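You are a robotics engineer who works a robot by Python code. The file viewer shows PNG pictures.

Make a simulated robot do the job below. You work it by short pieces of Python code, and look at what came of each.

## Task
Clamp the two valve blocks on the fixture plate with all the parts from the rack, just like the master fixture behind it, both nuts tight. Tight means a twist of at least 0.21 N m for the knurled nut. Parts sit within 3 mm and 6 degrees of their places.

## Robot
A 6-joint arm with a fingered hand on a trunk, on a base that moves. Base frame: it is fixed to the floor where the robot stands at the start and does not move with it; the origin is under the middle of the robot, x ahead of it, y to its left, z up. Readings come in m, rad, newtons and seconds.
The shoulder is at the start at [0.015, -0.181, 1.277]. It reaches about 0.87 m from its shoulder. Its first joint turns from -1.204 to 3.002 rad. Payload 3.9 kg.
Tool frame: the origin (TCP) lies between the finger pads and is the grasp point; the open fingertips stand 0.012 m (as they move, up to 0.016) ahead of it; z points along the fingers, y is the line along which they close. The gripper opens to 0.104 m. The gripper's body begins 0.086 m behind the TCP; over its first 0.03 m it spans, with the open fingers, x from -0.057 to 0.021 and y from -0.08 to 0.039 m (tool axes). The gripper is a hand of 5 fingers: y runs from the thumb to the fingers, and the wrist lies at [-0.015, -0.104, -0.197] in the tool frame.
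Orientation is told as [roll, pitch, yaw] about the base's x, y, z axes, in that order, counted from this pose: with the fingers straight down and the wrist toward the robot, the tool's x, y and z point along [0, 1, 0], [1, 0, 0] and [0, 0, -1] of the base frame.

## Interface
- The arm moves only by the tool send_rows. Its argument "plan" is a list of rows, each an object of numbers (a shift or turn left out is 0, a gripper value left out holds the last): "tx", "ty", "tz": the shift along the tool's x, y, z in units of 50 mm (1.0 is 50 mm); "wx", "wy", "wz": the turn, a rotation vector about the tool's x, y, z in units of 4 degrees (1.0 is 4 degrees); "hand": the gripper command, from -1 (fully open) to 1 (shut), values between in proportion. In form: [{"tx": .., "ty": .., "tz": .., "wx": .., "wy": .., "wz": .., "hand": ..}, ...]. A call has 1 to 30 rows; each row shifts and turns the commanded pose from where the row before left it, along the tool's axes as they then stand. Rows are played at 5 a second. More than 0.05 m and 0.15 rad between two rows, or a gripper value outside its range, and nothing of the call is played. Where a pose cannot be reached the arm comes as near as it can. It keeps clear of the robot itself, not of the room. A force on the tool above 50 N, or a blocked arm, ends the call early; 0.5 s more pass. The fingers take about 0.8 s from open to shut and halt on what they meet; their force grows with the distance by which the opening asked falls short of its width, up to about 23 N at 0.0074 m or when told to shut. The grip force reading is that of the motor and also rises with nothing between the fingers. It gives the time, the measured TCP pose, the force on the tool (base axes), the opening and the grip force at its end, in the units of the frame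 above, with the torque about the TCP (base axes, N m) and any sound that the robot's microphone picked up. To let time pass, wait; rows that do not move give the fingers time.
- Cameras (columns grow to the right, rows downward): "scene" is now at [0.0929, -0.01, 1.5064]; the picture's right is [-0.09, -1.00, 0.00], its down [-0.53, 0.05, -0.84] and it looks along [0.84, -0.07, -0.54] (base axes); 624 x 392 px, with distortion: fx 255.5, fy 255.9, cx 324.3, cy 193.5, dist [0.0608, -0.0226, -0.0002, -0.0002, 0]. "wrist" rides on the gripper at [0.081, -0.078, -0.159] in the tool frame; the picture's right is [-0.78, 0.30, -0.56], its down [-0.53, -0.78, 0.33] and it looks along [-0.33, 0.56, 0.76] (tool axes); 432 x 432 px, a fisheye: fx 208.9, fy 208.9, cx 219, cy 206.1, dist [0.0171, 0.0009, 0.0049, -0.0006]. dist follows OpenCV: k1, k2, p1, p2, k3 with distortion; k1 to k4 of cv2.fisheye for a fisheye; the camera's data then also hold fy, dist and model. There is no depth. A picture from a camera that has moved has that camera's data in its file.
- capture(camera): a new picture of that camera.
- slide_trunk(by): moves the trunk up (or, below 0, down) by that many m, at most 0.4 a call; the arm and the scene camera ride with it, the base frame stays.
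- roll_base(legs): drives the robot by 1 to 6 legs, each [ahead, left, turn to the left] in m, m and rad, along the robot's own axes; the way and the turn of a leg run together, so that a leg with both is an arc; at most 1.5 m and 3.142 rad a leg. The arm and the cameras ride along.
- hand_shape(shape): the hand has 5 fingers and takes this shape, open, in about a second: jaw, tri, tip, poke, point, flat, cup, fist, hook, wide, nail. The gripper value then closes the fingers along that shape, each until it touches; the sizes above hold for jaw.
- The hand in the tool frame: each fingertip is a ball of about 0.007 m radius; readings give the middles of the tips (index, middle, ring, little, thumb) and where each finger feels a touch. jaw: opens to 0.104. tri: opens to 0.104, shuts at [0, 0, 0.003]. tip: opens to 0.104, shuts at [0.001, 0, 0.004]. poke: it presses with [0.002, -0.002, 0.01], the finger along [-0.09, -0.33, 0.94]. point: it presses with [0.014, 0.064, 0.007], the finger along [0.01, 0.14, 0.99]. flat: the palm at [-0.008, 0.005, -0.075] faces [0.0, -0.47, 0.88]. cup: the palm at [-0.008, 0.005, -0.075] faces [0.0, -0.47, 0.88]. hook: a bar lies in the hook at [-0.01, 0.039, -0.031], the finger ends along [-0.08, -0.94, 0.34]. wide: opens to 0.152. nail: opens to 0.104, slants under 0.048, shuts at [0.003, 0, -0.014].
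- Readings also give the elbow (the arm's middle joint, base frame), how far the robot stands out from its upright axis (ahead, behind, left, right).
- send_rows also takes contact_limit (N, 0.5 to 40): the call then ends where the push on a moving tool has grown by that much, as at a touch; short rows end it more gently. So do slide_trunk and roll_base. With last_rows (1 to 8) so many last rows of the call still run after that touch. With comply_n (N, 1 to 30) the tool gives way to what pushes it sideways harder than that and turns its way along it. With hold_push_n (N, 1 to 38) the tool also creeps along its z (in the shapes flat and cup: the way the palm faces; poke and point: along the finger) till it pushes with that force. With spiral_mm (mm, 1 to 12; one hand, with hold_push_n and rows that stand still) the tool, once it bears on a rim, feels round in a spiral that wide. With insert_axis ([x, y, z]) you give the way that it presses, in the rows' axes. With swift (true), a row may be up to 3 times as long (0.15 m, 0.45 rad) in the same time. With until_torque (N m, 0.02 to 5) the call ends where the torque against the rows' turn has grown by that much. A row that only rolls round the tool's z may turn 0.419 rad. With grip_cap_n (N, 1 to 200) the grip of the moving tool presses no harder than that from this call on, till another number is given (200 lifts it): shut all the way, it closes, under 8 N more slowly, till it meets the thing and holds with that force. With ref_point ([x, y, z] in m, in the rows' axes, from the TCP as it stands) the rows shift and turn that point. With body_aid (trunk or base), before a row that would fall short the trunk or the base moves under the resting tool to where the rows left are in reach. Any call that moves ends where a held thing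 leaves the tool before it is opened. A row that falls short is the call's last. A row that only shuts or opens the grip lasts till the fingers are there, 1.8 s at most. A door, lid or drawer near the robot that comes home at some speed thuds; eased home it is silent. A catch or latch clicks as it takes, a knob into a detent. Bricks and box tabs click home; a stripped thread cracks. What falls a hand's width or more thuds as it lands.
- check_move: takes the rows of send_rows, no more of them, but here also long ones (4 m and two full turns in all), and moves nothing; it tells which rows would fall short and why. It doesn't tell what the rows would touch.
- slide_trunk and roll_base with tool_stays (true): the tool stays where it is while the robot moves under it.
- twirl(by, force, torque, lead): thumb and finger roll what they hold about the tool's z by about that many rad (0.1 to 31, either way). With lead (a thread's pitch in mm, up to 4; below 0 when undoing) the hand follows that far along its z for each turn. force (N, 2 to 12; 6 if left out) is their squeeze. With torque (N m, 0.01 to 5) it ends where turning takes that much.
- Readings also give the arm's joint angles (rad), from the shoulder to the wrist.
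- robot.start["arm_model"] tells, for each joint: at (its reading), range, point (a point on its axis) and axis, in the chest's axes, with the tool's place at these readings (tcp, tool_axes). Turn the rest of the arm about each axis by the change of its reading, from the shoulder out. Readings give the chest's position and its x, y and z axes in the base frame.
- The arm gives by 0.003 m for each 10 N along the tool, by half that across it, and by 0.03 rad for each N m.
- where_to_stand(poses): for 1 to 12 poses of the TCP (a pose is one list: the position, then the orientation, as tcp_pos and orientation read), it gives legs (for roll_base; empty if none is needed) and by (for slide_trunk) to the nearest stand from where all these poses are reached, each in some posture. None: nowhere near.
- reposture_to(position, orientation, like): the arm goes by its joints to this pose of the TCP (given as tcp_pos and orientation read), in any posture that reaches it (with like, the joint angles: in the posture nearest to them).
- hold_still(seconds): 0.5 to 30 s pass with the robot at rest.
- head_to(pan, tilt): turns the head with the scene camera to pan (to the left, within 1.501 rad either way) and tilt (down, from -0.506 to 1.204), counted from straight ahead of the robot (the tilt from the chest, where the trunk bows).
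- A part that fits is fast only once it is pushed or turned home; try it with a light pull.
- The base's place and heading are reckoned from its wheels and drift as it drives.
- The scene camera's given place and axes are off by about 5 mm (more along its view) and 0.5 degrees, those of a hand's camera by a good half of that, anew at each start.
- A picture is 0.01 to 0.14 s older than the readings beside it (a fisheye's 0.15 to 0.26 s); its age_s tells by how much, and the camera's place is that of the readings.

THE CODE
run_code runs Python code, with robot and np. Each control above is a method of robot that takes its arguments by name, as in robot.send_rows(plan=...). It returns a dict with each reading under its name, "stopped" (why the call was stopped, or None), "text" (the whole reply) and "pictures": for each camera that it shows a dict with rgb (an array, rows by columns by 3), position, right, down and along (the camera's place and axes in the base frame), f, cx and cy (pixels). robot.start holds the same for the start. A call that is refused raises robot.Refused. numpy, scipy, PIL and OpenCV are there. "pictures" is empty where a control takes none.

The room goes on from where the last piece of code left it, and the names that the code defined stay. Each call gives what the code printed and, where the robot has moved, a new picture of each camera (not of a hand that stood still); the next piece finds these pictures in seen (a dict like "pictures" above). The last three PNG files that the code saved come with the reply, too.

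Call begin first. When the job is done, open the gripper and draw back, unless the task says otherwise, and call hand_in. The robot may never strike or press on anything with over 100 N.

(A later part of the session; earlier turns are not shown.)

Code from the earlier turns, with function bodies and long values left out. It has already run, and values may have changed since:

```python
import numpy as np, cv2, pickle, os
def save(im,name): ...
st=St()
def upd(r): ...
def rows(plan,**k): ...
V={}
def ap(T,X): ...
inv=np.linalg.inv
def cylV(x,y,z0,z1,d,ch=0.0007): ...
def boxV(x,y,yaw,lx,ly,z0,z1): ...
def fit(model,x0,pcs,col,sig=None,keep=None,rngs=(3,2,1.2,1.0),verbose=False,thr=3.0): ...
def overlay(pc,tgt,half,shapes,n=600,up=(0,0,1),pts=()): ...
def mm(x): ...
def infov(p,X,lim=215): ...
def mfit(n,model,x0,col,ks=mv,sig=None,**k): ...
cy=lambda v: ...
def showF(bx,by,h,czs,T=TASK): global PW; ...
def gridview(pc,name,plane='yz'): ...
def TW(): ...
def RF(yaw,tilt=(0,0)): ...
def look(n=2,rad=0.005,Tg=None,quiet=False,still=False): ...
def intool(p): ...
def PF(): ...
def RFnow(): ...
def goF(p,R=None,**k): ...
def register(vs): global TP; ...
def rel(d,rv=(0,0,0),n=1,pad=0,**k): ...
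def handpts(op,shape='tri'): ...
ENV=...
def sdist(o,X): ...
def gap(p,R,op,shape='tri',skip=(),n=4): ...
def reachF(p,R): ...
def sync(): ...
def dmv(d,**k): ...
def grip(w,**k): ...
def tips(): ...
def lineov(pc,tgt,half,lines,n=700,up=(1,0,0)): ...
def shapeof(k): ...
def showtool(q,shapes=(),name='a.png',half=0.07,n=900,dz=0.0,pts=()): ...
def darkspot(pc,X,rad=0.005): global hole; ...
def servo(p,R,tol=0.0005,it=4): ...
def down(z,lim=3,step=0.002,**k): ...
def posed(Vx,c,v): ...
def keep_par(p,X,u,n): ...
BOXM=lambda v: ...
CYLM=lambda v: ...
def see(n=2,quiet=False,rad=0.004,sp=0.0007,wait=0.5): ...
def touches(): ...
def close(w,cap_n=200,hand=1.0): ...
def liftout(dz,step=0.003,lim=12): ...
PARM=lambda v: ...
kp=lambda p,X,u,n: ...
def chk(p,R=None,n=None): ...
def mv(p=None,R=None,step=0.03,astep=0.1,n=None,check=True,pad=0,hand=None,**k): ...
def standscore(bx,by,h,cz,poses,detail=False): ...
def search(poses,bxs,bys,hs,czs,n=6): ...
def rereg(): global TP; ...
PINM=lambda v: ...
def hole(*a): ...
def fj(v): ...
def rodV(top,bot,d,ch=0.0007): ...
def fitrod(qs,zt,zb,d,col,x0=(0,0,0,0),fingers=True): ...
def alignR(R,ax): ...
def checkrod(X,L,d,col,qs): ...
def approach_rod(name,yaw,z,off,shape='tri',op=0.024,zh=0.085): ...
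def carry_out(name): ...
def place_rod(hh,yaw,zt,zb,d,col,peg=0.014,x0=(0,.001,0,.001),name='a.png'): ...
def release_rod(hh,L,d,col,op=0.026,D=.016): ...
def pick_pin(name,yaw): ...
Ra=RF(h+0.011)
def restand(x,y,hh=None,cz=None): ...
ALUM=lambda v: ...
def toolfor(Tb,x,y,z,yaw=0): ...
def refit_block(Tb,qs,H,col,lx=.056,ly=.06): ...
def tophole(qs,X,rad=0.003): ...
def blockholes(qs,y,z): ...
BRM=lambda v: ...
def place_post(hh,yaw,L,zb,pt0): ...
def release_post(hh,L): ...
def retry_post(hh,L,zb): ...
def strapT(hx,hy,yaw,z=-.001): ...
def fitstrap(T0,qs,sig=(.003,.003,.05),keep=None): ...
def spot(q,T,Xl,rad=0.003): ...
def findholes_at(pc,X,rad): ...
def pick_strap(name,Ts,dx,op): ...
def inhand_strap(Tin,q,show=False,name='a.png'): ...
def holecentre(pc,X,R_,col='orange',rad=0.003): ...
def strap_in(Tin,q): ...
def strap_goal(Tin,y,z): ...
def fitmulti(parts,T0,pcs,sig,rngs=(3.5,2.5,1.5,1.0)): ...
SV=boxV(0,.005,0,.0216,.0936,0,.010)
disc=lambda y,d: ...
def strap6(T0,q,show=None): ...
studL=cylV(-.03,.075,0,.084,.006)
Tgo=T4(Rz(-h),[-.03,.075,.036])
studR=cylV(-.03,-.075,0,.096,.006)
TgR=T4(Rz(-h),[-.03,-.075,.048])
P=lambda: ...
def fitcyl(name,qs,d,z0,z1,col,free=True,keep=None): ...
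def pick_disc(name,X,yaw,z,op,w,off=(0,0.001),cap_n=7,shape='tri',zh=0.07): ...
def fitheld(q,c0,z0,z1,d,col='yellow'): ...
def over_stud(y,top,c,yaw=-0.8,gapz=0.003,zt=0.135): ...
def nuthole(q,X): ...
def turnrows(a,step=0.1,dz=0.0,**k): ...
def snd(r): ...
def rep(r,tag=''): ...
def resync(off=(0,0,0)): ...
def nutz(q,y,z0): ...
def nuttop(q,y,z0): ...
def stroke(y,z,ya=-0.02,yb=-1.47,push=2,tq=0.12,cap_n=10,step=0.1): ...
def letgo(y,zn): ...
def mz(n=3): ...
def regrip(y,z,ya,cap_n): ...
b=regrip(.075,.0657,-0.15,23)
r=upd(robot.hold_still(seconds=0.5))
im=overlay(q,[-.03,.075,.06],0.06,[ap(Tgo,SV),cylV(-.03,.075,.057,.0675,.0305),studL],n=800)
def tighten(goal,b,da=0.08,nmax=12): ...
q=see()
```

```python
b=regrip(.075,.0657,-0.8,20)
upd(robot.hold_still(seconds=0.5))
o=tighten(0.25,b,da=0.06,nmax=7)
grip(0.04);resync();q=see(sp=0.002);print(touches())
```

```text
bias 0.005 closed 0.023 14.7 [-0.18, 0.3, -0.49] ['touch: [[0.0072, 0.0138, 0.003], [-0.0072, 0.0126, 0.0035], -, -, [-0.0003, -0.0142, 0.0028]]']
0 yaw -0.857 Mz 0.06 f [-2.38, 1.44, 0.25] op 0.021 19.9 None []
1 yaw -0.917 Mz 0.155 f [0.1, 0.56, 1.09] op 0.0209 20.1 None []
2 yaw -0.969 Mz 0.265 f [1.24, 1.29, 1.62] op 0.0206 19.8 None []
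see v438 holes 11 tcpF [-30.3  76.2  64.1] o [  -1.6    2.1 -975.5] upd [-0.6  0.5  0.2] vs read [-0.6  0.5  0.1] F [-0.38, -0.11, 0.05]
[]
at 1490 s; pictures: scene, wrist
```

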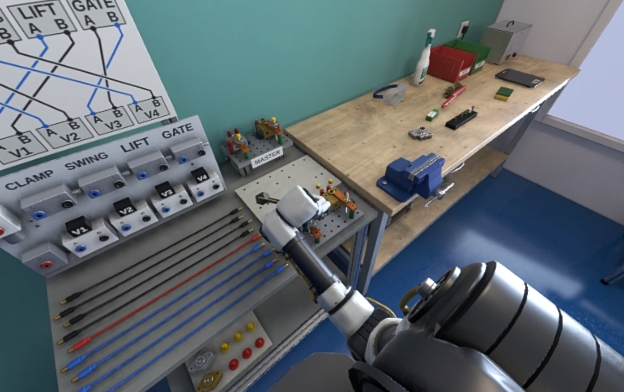

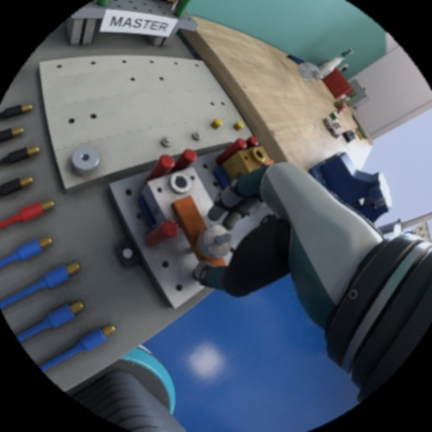

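```python
dmv([0,0,0.02]);mv([-.031,.076,.125],-0.8,step=0.012);q=see();V['v340']=q
ENV['nL']=('c',-.03,.075,.031,.051,.068)
Tst=fitstrap(Tgo,[q],keep=lambda p,X,u,n:np.abs(X[:,0]+.03)>0.02);print(mm(Tst[:3,3]));blockholes([q],.0665,.036)
ia=np.array(overlay(q,[-.01,.075,.05],0.07,[ap(Tgo,SV),cylV(-.03,.075,.057,.0675,.0305)],n=800))
mv([.04,.11,.125],-0.65);mv([.11,.14,.10],-0.5);see()
a=pick_disc('nut0',(.110,.140),-0.5,.0135,.040,.030,off=(0,0.001),zh=0.055)
s=cylV(.11,.14,.0045,.015,.0305)
save(np.hstack([ia,np.array(showtool(a,[s],name=None,half=0.045,n=800))]),'a.png')
```

```text
see v439 holes 13 tcpF [-30.8  75.9 125.5] o [  -0.4   -0.6 -801.7] upd [ 0.2 -0.1  0.5] vs read [-1.9  1.1  0.2] F [-0.09, 0.06, -0.4]
strap change [ -0.4  -0.9 -27.6] 74 0.12
[-30.9  75.4  36. ]
holes L [[40.0, 86.7]] R [[40.0, 42.7]] mid [40.  64.7] yaw deg -0.0
see v440 holes 14 tcpF [110.1 137.5 101.1] o [  -4.    -2.7 -502.4] upd [ 0.1 -2.5  1.1] vs read [-1.5  0.2  0.3] F [0.4, -0.1, 0.2]
gap (26.4, 'plate', 'thumb')
down -> [109.7 140.   12.8] F [-0.3, 0.16, -0.02] M [0.01, 0.01, -0.02] []
see v445 holes 7 tcpF [109.  140.4  13.9] o [  -3.7    1.4 -502.6] upd [-0.5 -0.4  0.4] vs read [-0.9  0.5  1. ] F [-0.07, -0.04, -0.09]
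[]
at 1505 s; pictures: scene, wrist, a.png
```

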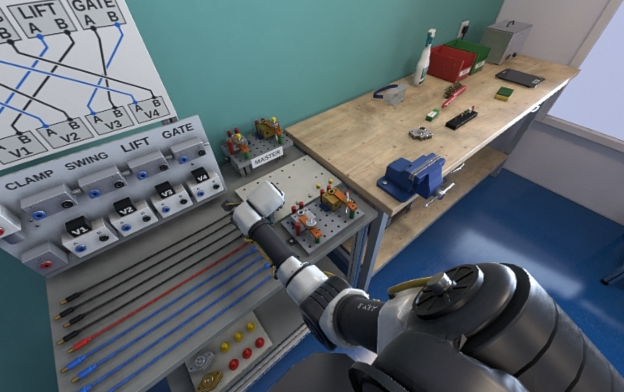

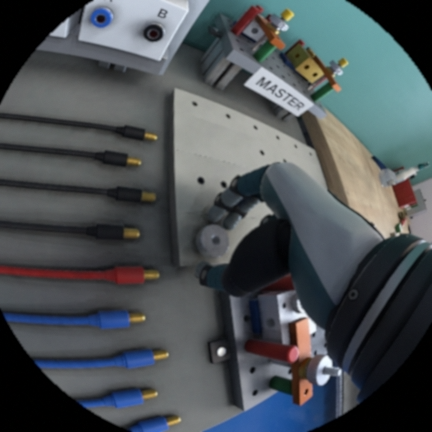

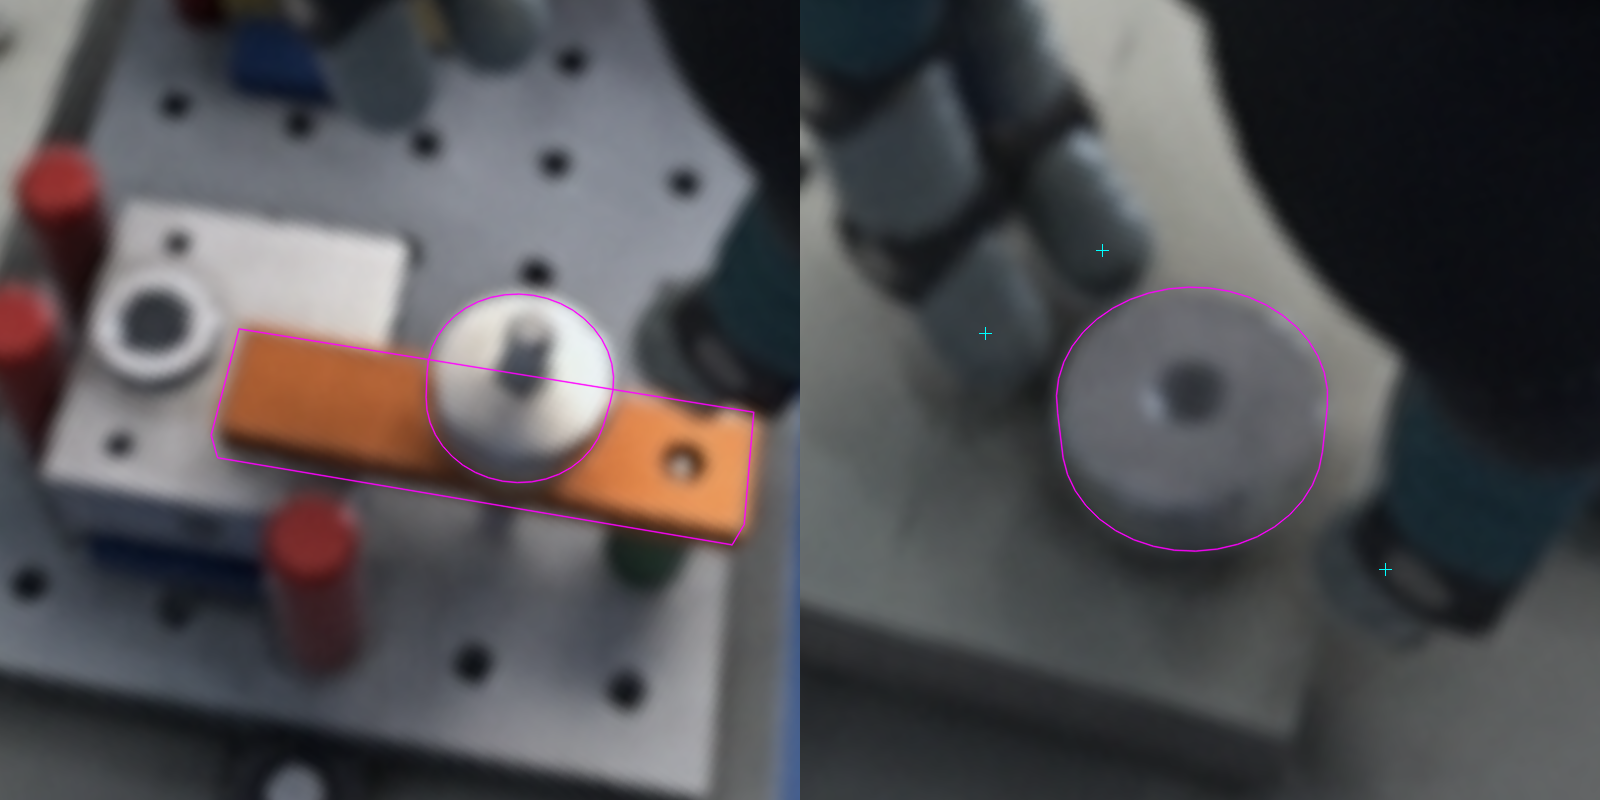

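```python
close(0.030,cap_n=10);pk=see(sp=0.0012)
liftout(0.010);dmv([0,0,0.025]);a2=see();print(touches());ENV.pop('nut0')
c0=ap(inv(pk['TF']),[.11,.14,-.001]);print('underside in tool at pick',mm(c0))
zt=c0[2]-.016
H0=nuthole(pk,[c0[0],c0[1],zt]);H1=nuthole(a2,[c0[0],c0[1],zt]);print(mm(H0),mm(H1))
mv([.11,.14,.14],-0.5,step=0.02)
qs=[]
for p_,yw in (([.03,.02,.14],-0.8),([.0,-.03,.14],-1.1),([.0,-.06,.14],-0.8)):
    mv(p_,yw);q=see();qs.append(q);blockholes([q],.0665,.036)
ims=[np.array(overlay(q,[.02,.07,.04],0.07,[ap(Tgo,SV),boxV(.0235,.0665,0,.056,.06,.01,.036)],n=620)) for q in qs]
save(np.hstack(ims),'a.png')
```

```text
closed op 0.0254 g 9.8 F [0.06, -0.12, 0.11] M [-0.03, -0.02, 0.01] ['touch: [[0.0078, 0.0143, 0.0038], [-0.0061, 0.015, 0.0028], -, -, [0.0008, -0.013, 0.0028]]'] [[9.0, 19.3, 4.7], [-9.0, 19.4, 2.8], [0.2, -17.6, 1.6]]
see v446 holes 9 tcpF [109.1 140.1  14.1] o [  -3.9    0.5 -503. ] upd [ 0.1 -0.3  0.2] vs read [-0.2 -0.1 -0.9] F [0.26, -0.41, 0.27]
  z 17.1 [-0.31 -0.24 -0.69] 0.0262;  z 20.1 [-0.31  0.2  -0.4 ] 0.0251;  z 23.1 [-0.1   0.1  -0.53] 0.0233;
see v447 holes 10 tcpF [110.  139.7  48.2] o [  -5.     0.8 -502.4] upd [ 0.9 -0.4  0.1] vs read [-0.2  0.8  0.1] F [0.15, -0.01, -0.54]
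['touch: [[0.008, 0.0152, 0.0043], [-0.006, 0.0157, 0.0032], -, -, [0.0025, -0.0132, 0.0026]]']
underside in tool at pick [ 0.4  0.9 15.1]
[ 0.3  2.  -0.9] [ 1.5  1.4 -0.9]
see v448 holes 25 tcpF [ 30.4  19.6 139.3] o [   1.7    2.4 -794.1] upd [ 0.4 -0.4 -0.7] vs read [-2.   1.1  0.1] F [-0.28, 0.25, -0.72]
holes L [[39.8, 87.1]] R [[40.0, 42.7]] mid [39.9 64.9] yaw deg 0.3
see v449 holes 27 tcpF [ -2.1 -30.5 139.3] o [    2.2    -1.2 -1100.3] upd [-2.1 -0.5 -0.7] vs read [-1.2 -0.   0.6] F [0.06, 0.23, -0.42]
holes L [[39.6, 86.7]] R [[39.8, 42.9]] mid [39.7 64.8] yaw deg 0.3
see v450 holes 29 tcpF [  0.5 -59.8 140.2] o [  -0.8    2.5 -799.7] upd [0.5 0.2 0.2] vs read [-1.6  0.  -0.1] F [-0.18, -0.01, -0.62]
holes L [[39.6, 86.5]] R [[39.4, 42.7]] mid [39.5 64.6] yaw deg -0.3
at 1519 s; pictures: scene, wrist, a.png
```

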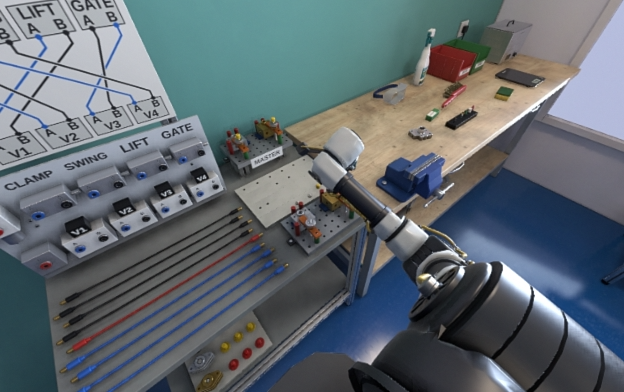

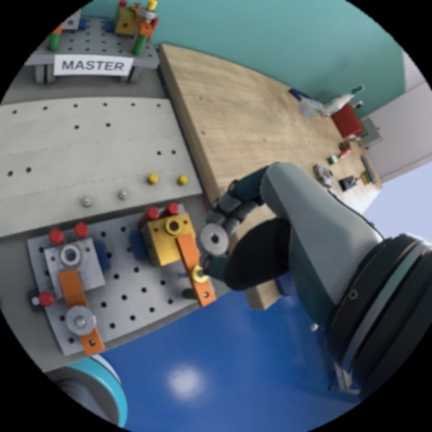

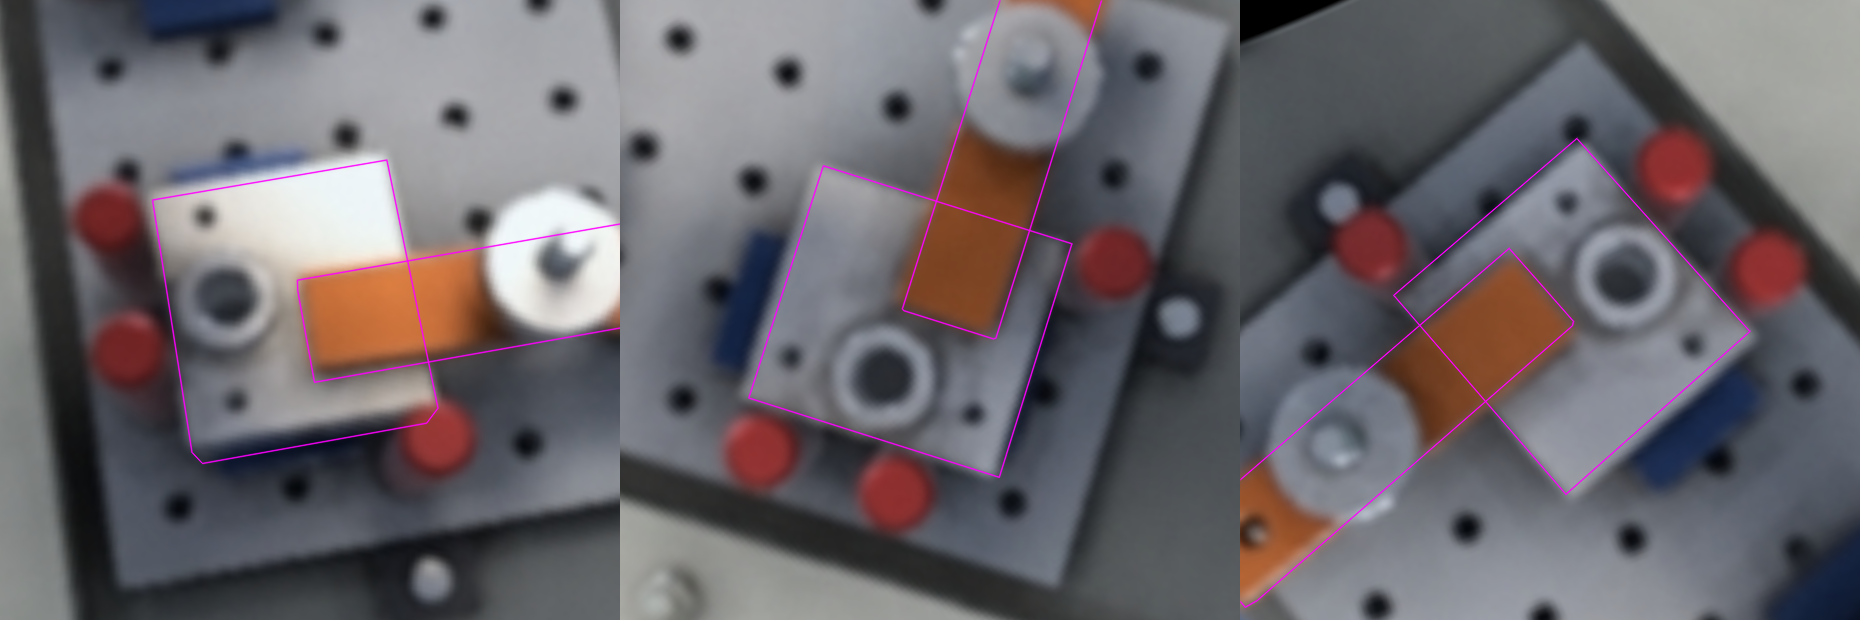

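```python
H=nuthole(q,[0.001,.0013,zt]);print(mm(H),touches(),st.r['opening'])
cn=np.array([H[0],H[1]-0.0004,.015])
q,p,R=over_stud(-.075,.096,cn,yaw=-0.8,zt=0.14);print(touches())
H=nuthole(q,[0.001,.0013,zt]);print(mm(H))
im2=overlay(q,[-.03,-.075,.10],0.04,[studR,ap(q['TF'],cylV(H[0],H[1],zt,zt+.0001,.008,0)),ap(q['TF'],cylV(H[0],H[1],zt,zt+.0105,.0305))],n=800)
im3=overlay(q,[-.03,-.075,.10],0.04,[],n=800)
save(np.hstack([np.array(im2),np.array(im3)]),'a.png')
```

```text
[ 1.7  1.5 -0.9] ['touch: [[0.0086, 0.0145, 0.0042], [-0.0063, 0.015, 0.0027], -, -, [0.0016, -0.0138, 0.0031]]'] 0.0242
servo 2 pnp 23 err [-0.1  0.3  0.2] rot [ 2.   2.8 -0.4]
['touch: [[0.0081, 0.0152, 0.0038], [-0.0058, 0.0137, 0.0023], -, -, [0.0008, -0.0136, 0.0025]]']
[ 1.7  1.1 -0.9]
at 1525 s; pictures: scene, wrist, a.png
```

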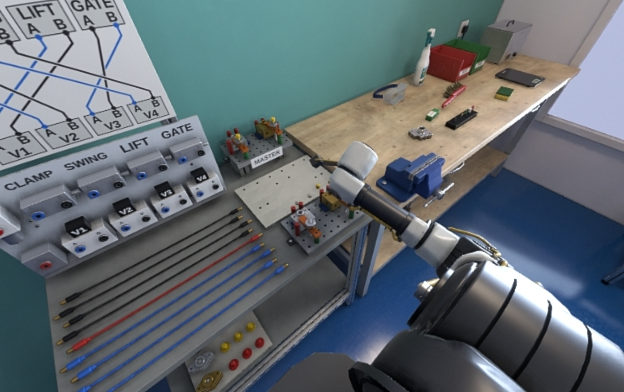

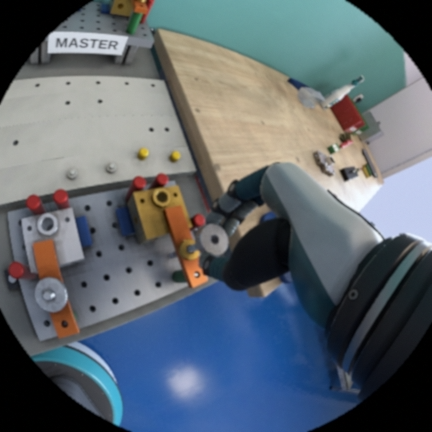

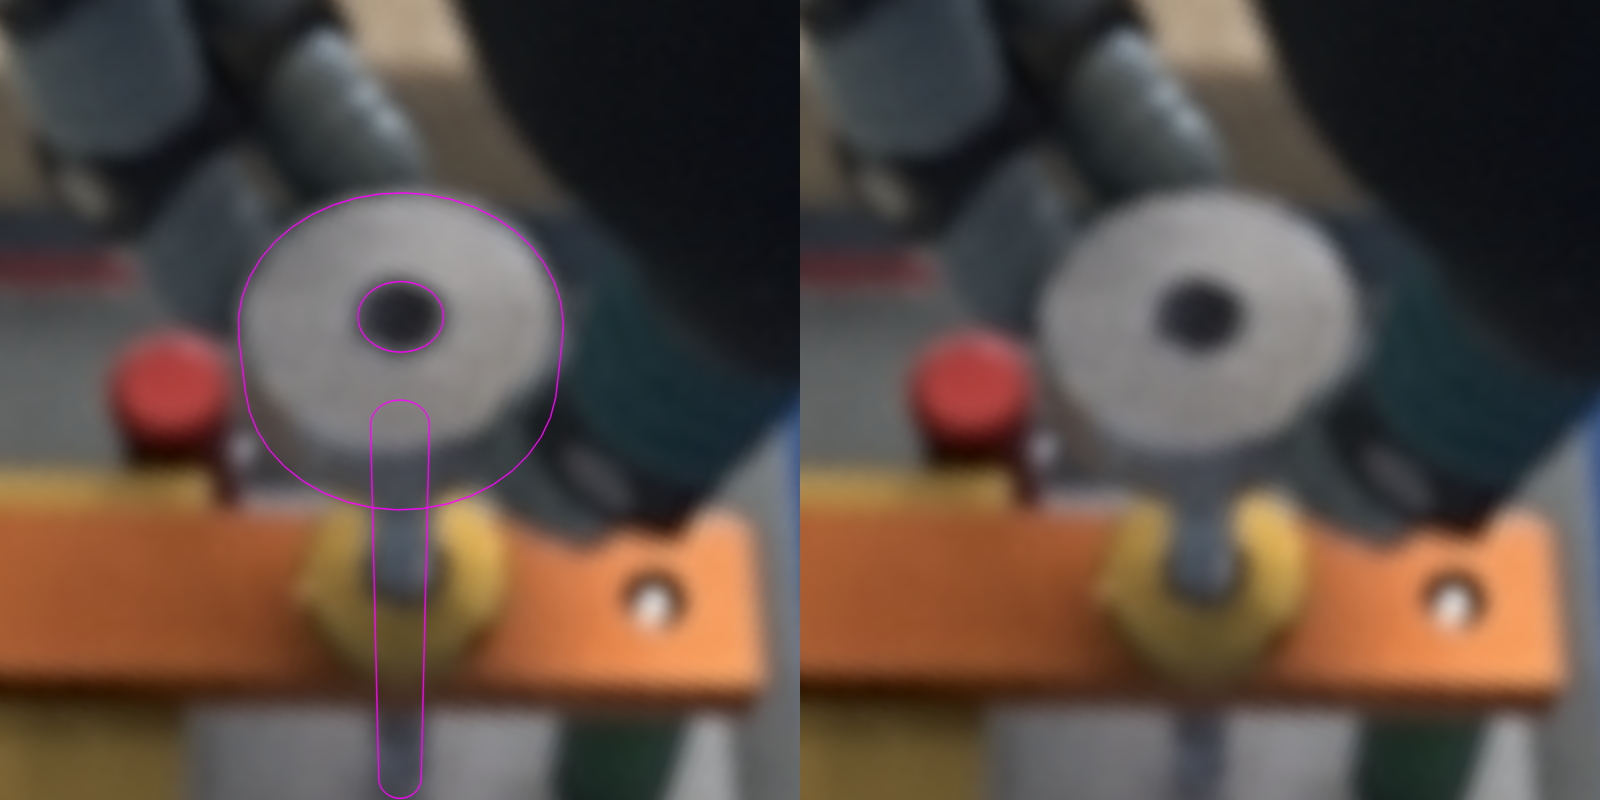

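```python
r=down(.100,3,step=0.0015);q=see();print(touches())
if not r['stopped']:
    r=mv([p[0],p[1],.090],R,step=0.002,contact_limit=3);q=see()
if not r['stopped']:
    r=down(.078,3,step=0.001);q=see();print(touches())
im3=overlay(q,[-.03,-.075,.082],0.04,[],n=800);save(im3,'a.png')
```

```text
down -> [-30.9 -74.8  99.6] F [-0.4, -0.26, -0.72] M [-0.04, -0.02, -0.01] []
see v455 holes 23 tcpF [-32.7 -74.3  99.9] o [  -0.7    4.2 -800.3] upd [-0.6  0.7 -0.1] vs read [-1.8  0.5  0.3] F [0.05, -0.29, -0.78]
['touch: [[0.009, 0.0154, 0.0042], [-0.0056, 0.0138, 0.0025], -, -, [0.0013, -0.0127, 0.0026]]']
see v456 holes 23 tcpF [-31.6 -75.2  89. ] o [   1.2   -2.9 -800.9] upd [ 0.4  0.1 -1. ] vs read [-2.  -0.   0.1] F [-1.62, 0.17, -0.4]
STOPPED: stopped in row 10: the force on the tool changed by as much as was ask at [-31.4 -76.1  85.1]
down -> [-31.4 -76.1  85.1] F [-1.47, 1.26, 0.82] M [0.0, 0.02, -0.02] []
see v457 holes 24 tcpF [-32.  -75.1  84.7] o [   0.2   -3.2 -801.6] upd [-0.6  1.  -0.4] vs read [-0.6  1.  -0.4] F [-1.72, 1.24, 0.7]
['touch: [[0.0075, 0.0133, 0.0047], [-0.0058, 0.0137, 0.0027], -, -, [0.0008, -0.0141, 0.0025]]']
at 1533 s; pictures: scene, wrist, a.png
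```

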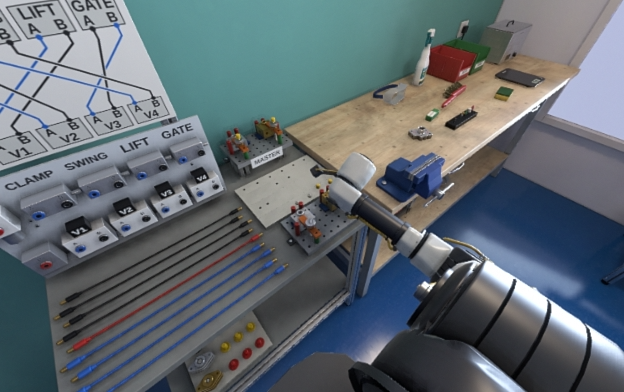

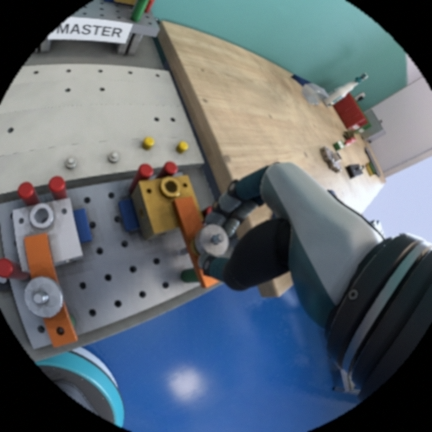

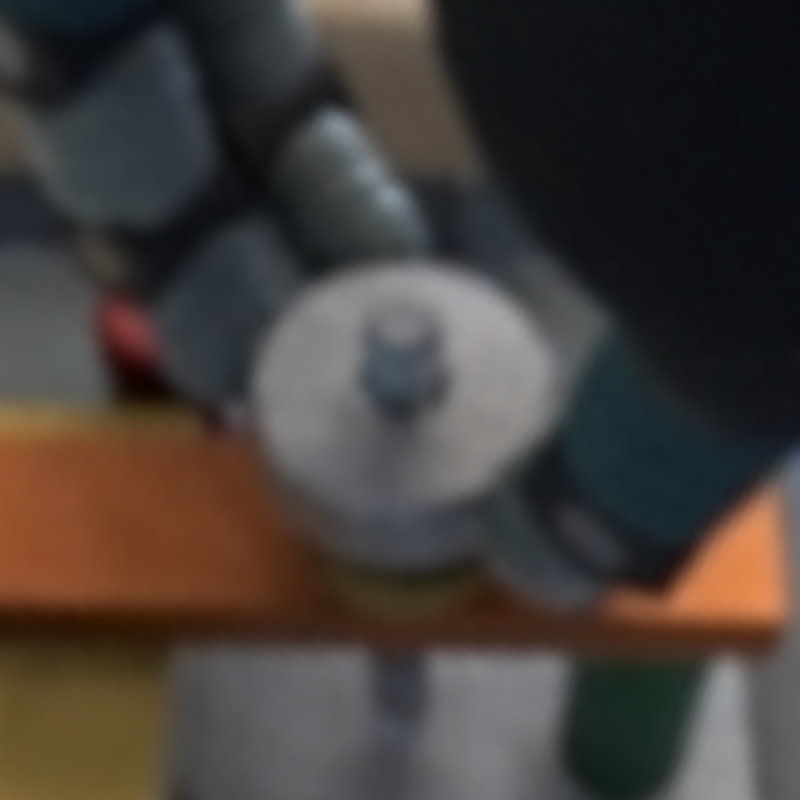

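```python
dmv([-0.0006,0.0005,0])
r=rows([{}]*4,hold_push_n=3);rep(r,'push')
r=rows(turnrows(0.66,0.06),hold_push_n=3,until_torque=0.15,ref_point=[0.001,0.001,0]);rep(r,'turn')
upd(robot.hold_still(seconds=0.5));resync()
LOG2=[];tot=0.66
q,t=letgo(-.075,.0845);zn=0.5*(.0845+t)
print([(round(float(y),1),)+gap(np.array([-.03,-.075,.077]),RF(y),.038,'tri',skip=('studR','wR','sBP'),n=1)[0][:2] for y in np.arange(-1.5,0.7,0.3)])
for i in range(3):
    stp,a=stroke(-.075,zn-.002,ya=0.3,push=2);tot+=a
    if stp: break
    q,t=letgo(-.075,zn);zn=0.5*(zn-0.0004)+0.5*t;LOG2.append((tot,t))
im=overlay(q,[-.03,-.075,.08],0.04,[cylV(-.03,-.075,t-.0105,t,.0305)],n=800);save(im,'a.png')
```

```text
push F [-31.9 -75.9  84.8] yaw -0.804 f [-1.5, -0.5, 3.0] M [0.01, 0.0, 0.01] op 0.0239 g 10.2 None []
turn F [-30.4 -75.2  83.9] yaw -1.463 f [-1.2, -0.4, 2.5] M [0.0, 0.03, 0.01] op 0.024 g 10.1 None []
   nut top 85.3 (85, 0.27) tool [-31.2 -74.3  82.8] 16 []
[(-1.5, 13.4, 'p27'), (-1.2, 11.2, 'p27'), (-0.9, 11.8, 'p27'), (-0.6, 11.4, 'p27'), (-0.3, 11.4, 'p27'), (0.0, 13.5, 'p06'), (0.3, 13.5, 'p06'), (0.6, 15.0, 'p06')]
z 82.9 f0 [0.49, 0.48, 0.12] Mz 0.04 -> 0.0 0.0 f [0.82, 0.9, 2.41] dz -1.8 yaw -1.47 op 0.0233 None []
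   nut top 83.7 (91, 0.33) tool [-29.9 -73.9  80.7] 16 []
z 82.1 f0 [0.78, 0.25, 0.12] Mz 0.0 -> 0.04 0.04 f [-0.26, -1.63, 2.37] dz -1.9 yaw -1.47 op 0.0226 None []
   nut top 85.3 (92, 0.44) tool [-29.6 -73.4  79.6] 16 []
z 82.5 f0 [1.69, 0.54, 0.3] Mz -0.01 -> 0.05 0.04 f [1.16, -2.92, 2.25] dz 0.4 yaw -1.47 op 0.0218 None []
   nut top 84.7 (86, 0.37) tool [-29.8 -73.8  80.9] 16 []
at 1577 s; pictures: scene, wrist, a.png
```

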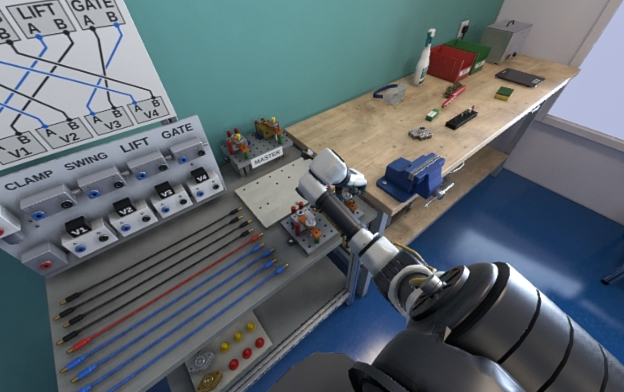

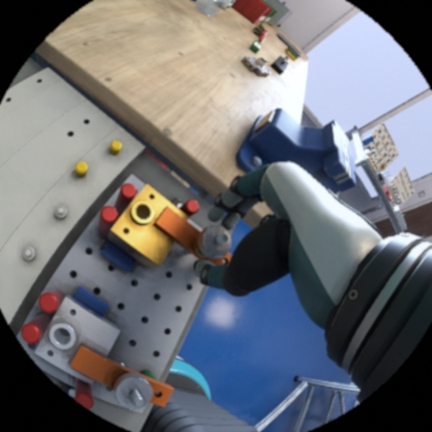

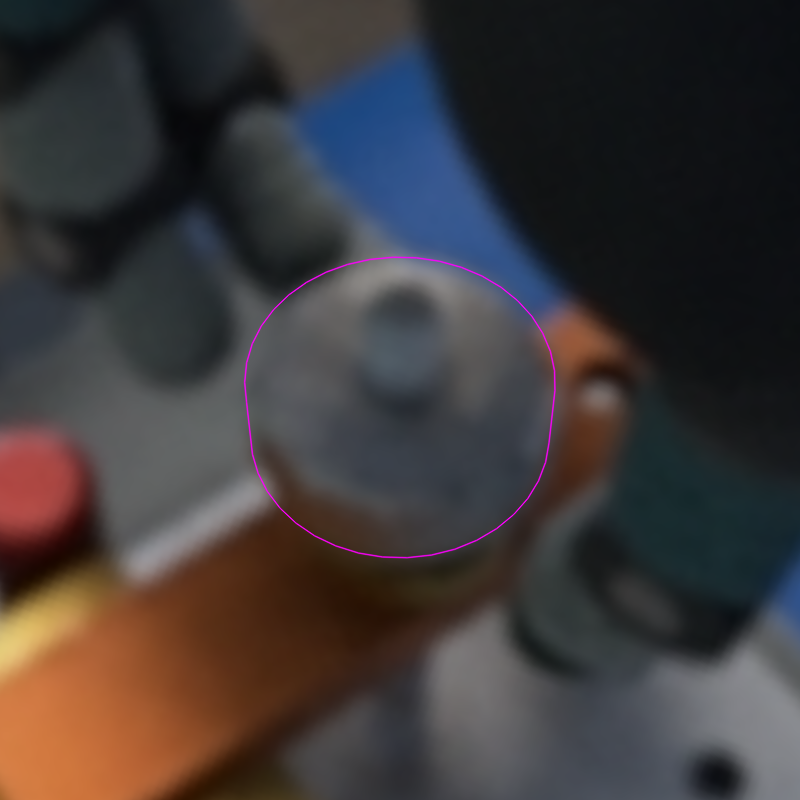

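```python
sched=lambda tot:.0847-.0053*min(tot,26)/26
for i in range(8):
    zn=sched(tot)
    stp,a=stroke(-.075,zn-.0018,ya=0.3,push=0);tot+=a
    m=st.r['moment'][2]
    q,t=letgo(-.075,zn);LOG2.append((tot,t));blockholes([q],-.0665,.048)
    if stp or m>0.09: break
print(np.round(np.array(LOG2)*[1,1000],1).tolist())
im=overlay(q,[-.03,-.075,.07],0.06,[ap(TgR,SV),cylV(-.03,-.075,zn-.0105,zn,.0305)],n=800);save(im,'a.png')
```

```text
z 81.7 f0 [0.33, 0.23, 0.03] Mz 0.04 -> 0.03 0.02 f [-1.19, -1.58, 0.62] dz -0.2 yaw -1.47 op 0.0244 None []
   nut top 84.5 (94, 0.35) tool [-30.2 -73.4  81.1] 16 []
holes L [[39.2, -44.7]] R [[38.8, -88.9]] mid [ 39.  -66.8] yaw deg -0.5
z 81.3 f0 [0.94, 0.75, 0.0] Mz 0.04 -> -0.01 0.0 f [-1.21, -0.93, -0.41] dz 1.3 yaw -1.47 op 0.0233 None []
   nut top 83.5 (94, 0.28) tool [-29.9 -74.1  80.9] 16 []
holes L [[39.2, -44.7]] R [[38.8, -88.9]] mid [ 39.  -66.8] yaw deg -0.5
z 81.0 f0 [0.69, 0.53, 0.12] Mz -0.04 -> 0.04 -0.01 f [-1.05, -0.2, -0.15] dz -0.8 yaw -1.48 op 0.022 None []
   nut top 84.3 (91, 0.39) tool [-30.1 -74.3  81.4] 16 []
holes L [[39.2, -44.9]] R [[38.8, -89.1]] mid [ 39. -67.] yaw deg -0.5
z 80.6 f0 [-0.12, -0.93, -0.08] Mz -0.02 -> 0.02 0.02 f [-1.26, -1.18, -0.07] dz 1.8 yaw -1.46 op 0.02 None []
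   nut top 83.2 (90, 0.49) tool [-29.6 -73.4  81.2] 16 []
holes L [[39.2, -44.7]] R [[39.0, -89.1]] mid [ 39.1 -66.9] yaw deg -0.3
z 80.2 f0 [-0.13, 0.77, -0.28] Mz 0.04 -> 0.01 0.02 f [0.26, -3.01, -0.07] dz -2.1 yaw -1.48 op 0.0227 None []
   nut top 83.2 (86, 0.29) tool [-29.4 -72.3  80.7] 16 []
holes L [[39.0, -44.7]] R [[39.0, -89.1]] mid [ 39.  -66.9] yaw deg -0.0
z 79.9 f0 [1.43, 0.0, 0.54] Mz 0.04 -> 0.05 0.06 f [0.21, -3.74, 0.35] dz -0.8 yaw -1.47 op 0.0245 None []
   nut top 82.9 (91, 0.38) tool [-30.3 -74.   80.9] 16 []
holes L [[39.0, -44.7]] R [[38.8, -88.9]] mid [ 38.9 -66.8] yaw deg -0.3
z 79.5 f0 [0.9, 0.19, 0.06] Mz -0.03 -> 0.01 0.04 f [0.34, -3.81, -1.48] dz 0.8 yaw -1.47 op 0.0224 None []
   nut top 81.5 (81, 0.38) tool [-29.9 -73.4  79.4] 16 []
holes L [[39.2, -44.7]] R [[39.0, -89.1]] mid [ 39.1 -66.9] yaw deg -0.3
z 79.2 f0 [1.19, 1.97, 0.13] Mz -0.03 -> 0.05 0.02 f [-1.19, -0.95, -0.3] dz 0.2 yaw -1.47 op 0.0216 None []
   nut top 82.0 (93, 0.38) tool [-29.8 -74.4  79. ] 16 []
holes L [[39.2, -44.9]] R [[38.8, -89.1]] mid [ 39. -67.] yaw deg -0.5
[[2.4, 83.7], [4.2, 85.3], [6.0, 84.7], [7.7, 84.5], [9.5, 83.5], [11.3, 84.3], [13.1, 83.2], [14.8, 83.2], [16.6, 82.9], [18.4, 81.5], [20.1, 82.0]]
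at 1680 s; pictures: scene, wrist, a.png
```

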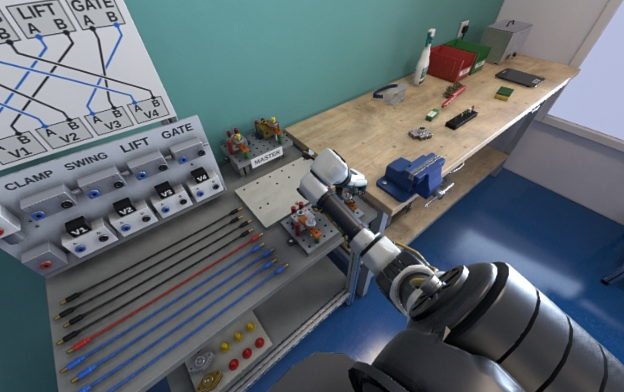

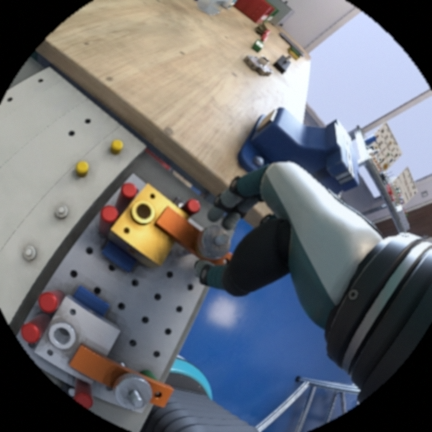

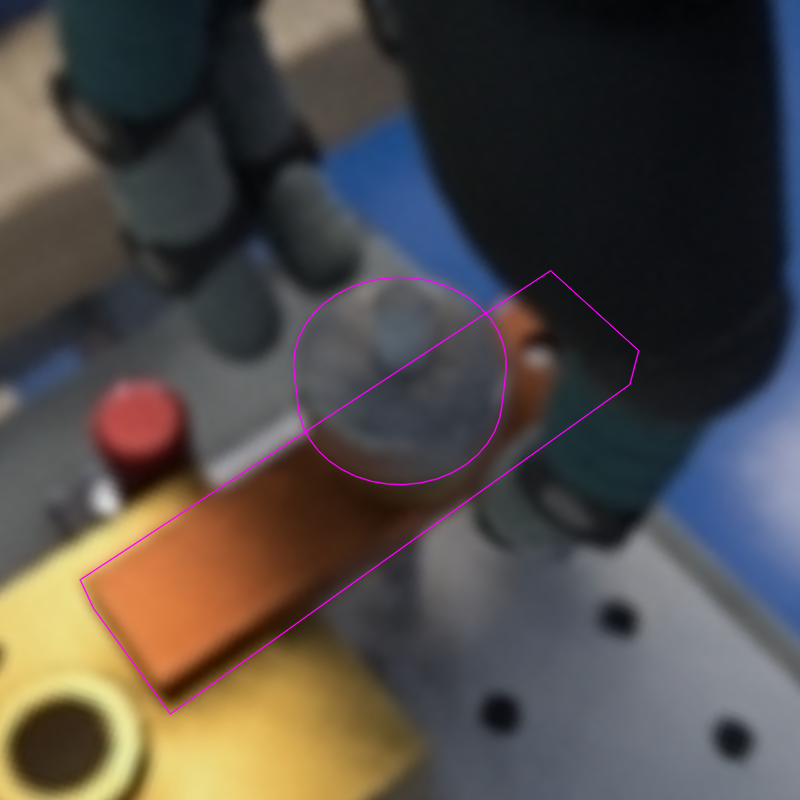

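```python
for i in range(7):
    zn=max(sched(tot),.0800)
    stp,a=stroke(-.075,zn-.0016,ya=0.3,push=0,step=0.08,tq=0.10);tot+=a
    m=mz(2)
    q,t=letgo(-.075,zn);LOG2.append((tot,t));blockholes([q],-.0665,.048);print('tot',round(tot,1),'m',m)
    if stp or m>0.085: break
im=overlay(q,[-.03,-.075,.07],0.06,[ap(TgR,SV),cylV(-.03,-.075,zn-.0105,zn,.0305)],n=800);save(im,'a.png')
```

```text
z 79.0 f0 [1.05, 0.84, -0.5] Mz 0.01 -> 0.04 0.04 f [-1.66, -2.45, 0.32] dz -1.0 yaw -1.47 op 0.0205 None []
   nut top 81.4 (88, 0.41) tool [-29.3 -73.5  79.2] 16 []
holes L [[39.0, -44.7]] R [[38.8, -89.1]] mid [ 38.9 -66.9] yaw deg -0.3
tot 21.9 m 0.025
z 78.6 f0 [1.29, 0.55, 0.57] Mz -0.02 -> 0.04 0.04 f [-0.09, -0.4, -0.32] dz -0.6 yaw -1.47 op 0.023 None []
   nut top 81.1 (88, 0.39) tool [-30.3 -73.9  79.4] 16 []
holes L [[39.2, -44.9]] R [[38.8, -89.1]] mid [ 39. -67.] yaw deg -0.5
tot 23.7 m 0.045
z 78.4 f0 [-0.08, 0.42, 0.12] Mz -0.04 -> 0.04 0.03 f [-1.09, -1.23, -0.22] dz 0.2 yaw -1.48 op 0.0232 None []
   nut top 80.9 (92, 0.37) tool [-29.3 -72.7  77.8] 16 []
holes L [[39.2, -44.7]] R [[38.8, -89.1]] mid [ 39.  -66.9] yaw deg -0.5
tot 25.5 m 0.02
z 78.4 f0 [0.36, 0.68, 0.57] Mz 0.01 -> 0.09 0.1 f [0.16, -0.72, 0.07] dz -0.3 yaw -0.65 op 0.0242 stopped in row 13: the torque grew by the amount asked; the commanded pose is now the measured one []
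   nut top 75.0 (74, 0.35) tool [-31.7 -74.5  77.9] 23 []
holes L [[39.4, -45.1]] R [[39.2, -88.7]] mid [ 39.3 -66.9] yaw deg -0.3
tot 26.4 m 0.09
at 1736 s; pictures: scene, wrist, a.png
```

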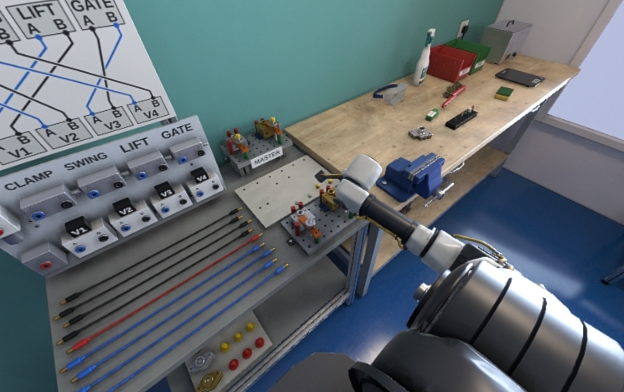

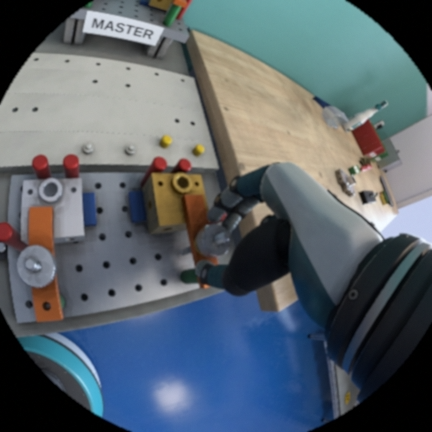

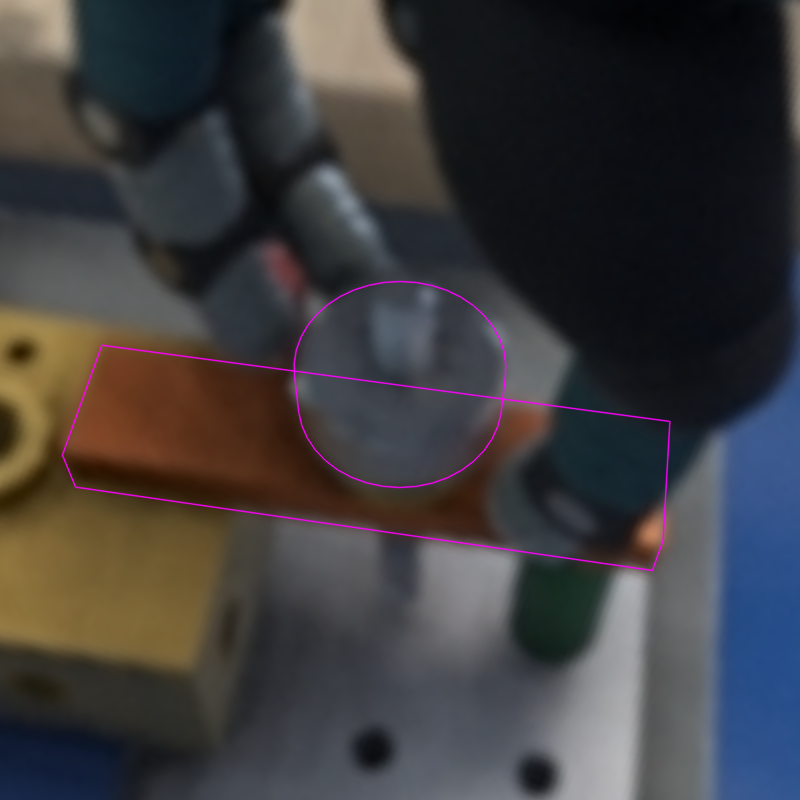

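```python
b=regrip(-.075,.0778,0.2,20);upd(robot.hold_still(seconds=0.5))
o=tighten(0.235,b,da=0.12,nmax=13)
print(touches())
```

```text
bias 0.01 closed 0.0216 19.7 [0.39, 0.29, 0.13] ['touch: [[0.0063, 0.0147, 0.0047], [-0.0066, 0.0149, 0.0032], -, -, [-0.0006, -0.0148, 0.0018]]']
0 yaw 0.082 Mz 0.095 f [-3.11, -0.67, -0.18] op 0.0208 20.0 None []
1 yaw -0.039 Mz 0.135 f [-1.24, -2.6, 0.24] op 0.0208 20.5 None []
2 yaw -0.155 Mz 0.11 f [-2.17, 0.35, 0.59] op 0.0206 19.1 None []
3 yaw -0.276 Mz 0.145 f [-1.82, -2.5, 0.2] op 0.0206 19.8 None []
4 yaw -0.392 Mz 0.13 f [0.56, -1.78, 0.37] op 0.0216 20.0 None []
5 yaw -0.519 Mz 0.04 f [2.65, 2.92, 0.07] op 0.0208 19.7 None []
6 yaw -0.635 Mz 0.055 f [3.63, 6.02, 0.21] op 0.0202 19.8 None []
side force: opening
[]
at 1761 s; pictures: scene, wrist
```

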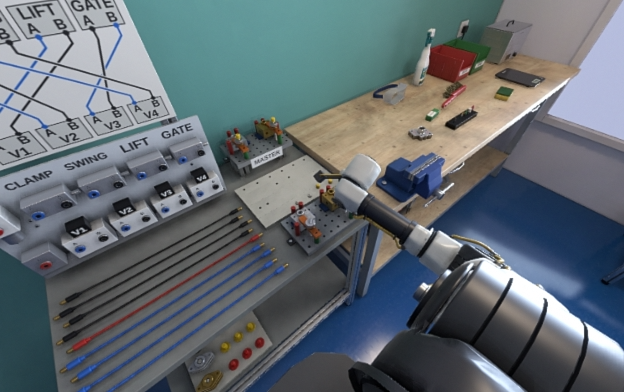

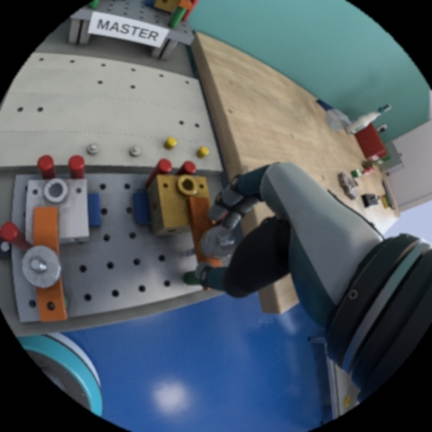

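```python
upd(robot.hold_still(seconds=0.5));resync();q=see(sp=0.003);print(touches());blockholes([q],-.0665,.048)
Tst=fitstrap(TgR,[q],keep=lambda p,X,u,n:X[:,0]>-0.008);print(mm(Tst[:3,3]))
im=overlay(q,[-.02,-.075,.06],0.07,[ap(TgR,SV),cylV(-.03,-.075,.069,.0795,.0305),studR],n=800)
im2=overlay(q,[-.02,-.075,.06],0.07,[],n=800)
save(np.hstack([np.array(im),np.array(im2)]),'a.png')
```

```text
see v499 holes 24 tcpF [-28.9 -70.4  77.7] o [   3.7    1.7 -634.1] upd [-1.   1.  -1.4] vs read [-1.   1.  -1.4] F [0.39, 0.15, 0.65]
[]
holes L [[39.4, -45.1]] R [[39.2, -89.3]] mid [ 39.3 -67.2] yaw deg -0.3
strap change [  -1.6   -0.4 -115.8] 24 0.23
[-30.4 -73.4  48. ]
at 1762 s; pictures: scene, wrist, a.png
```

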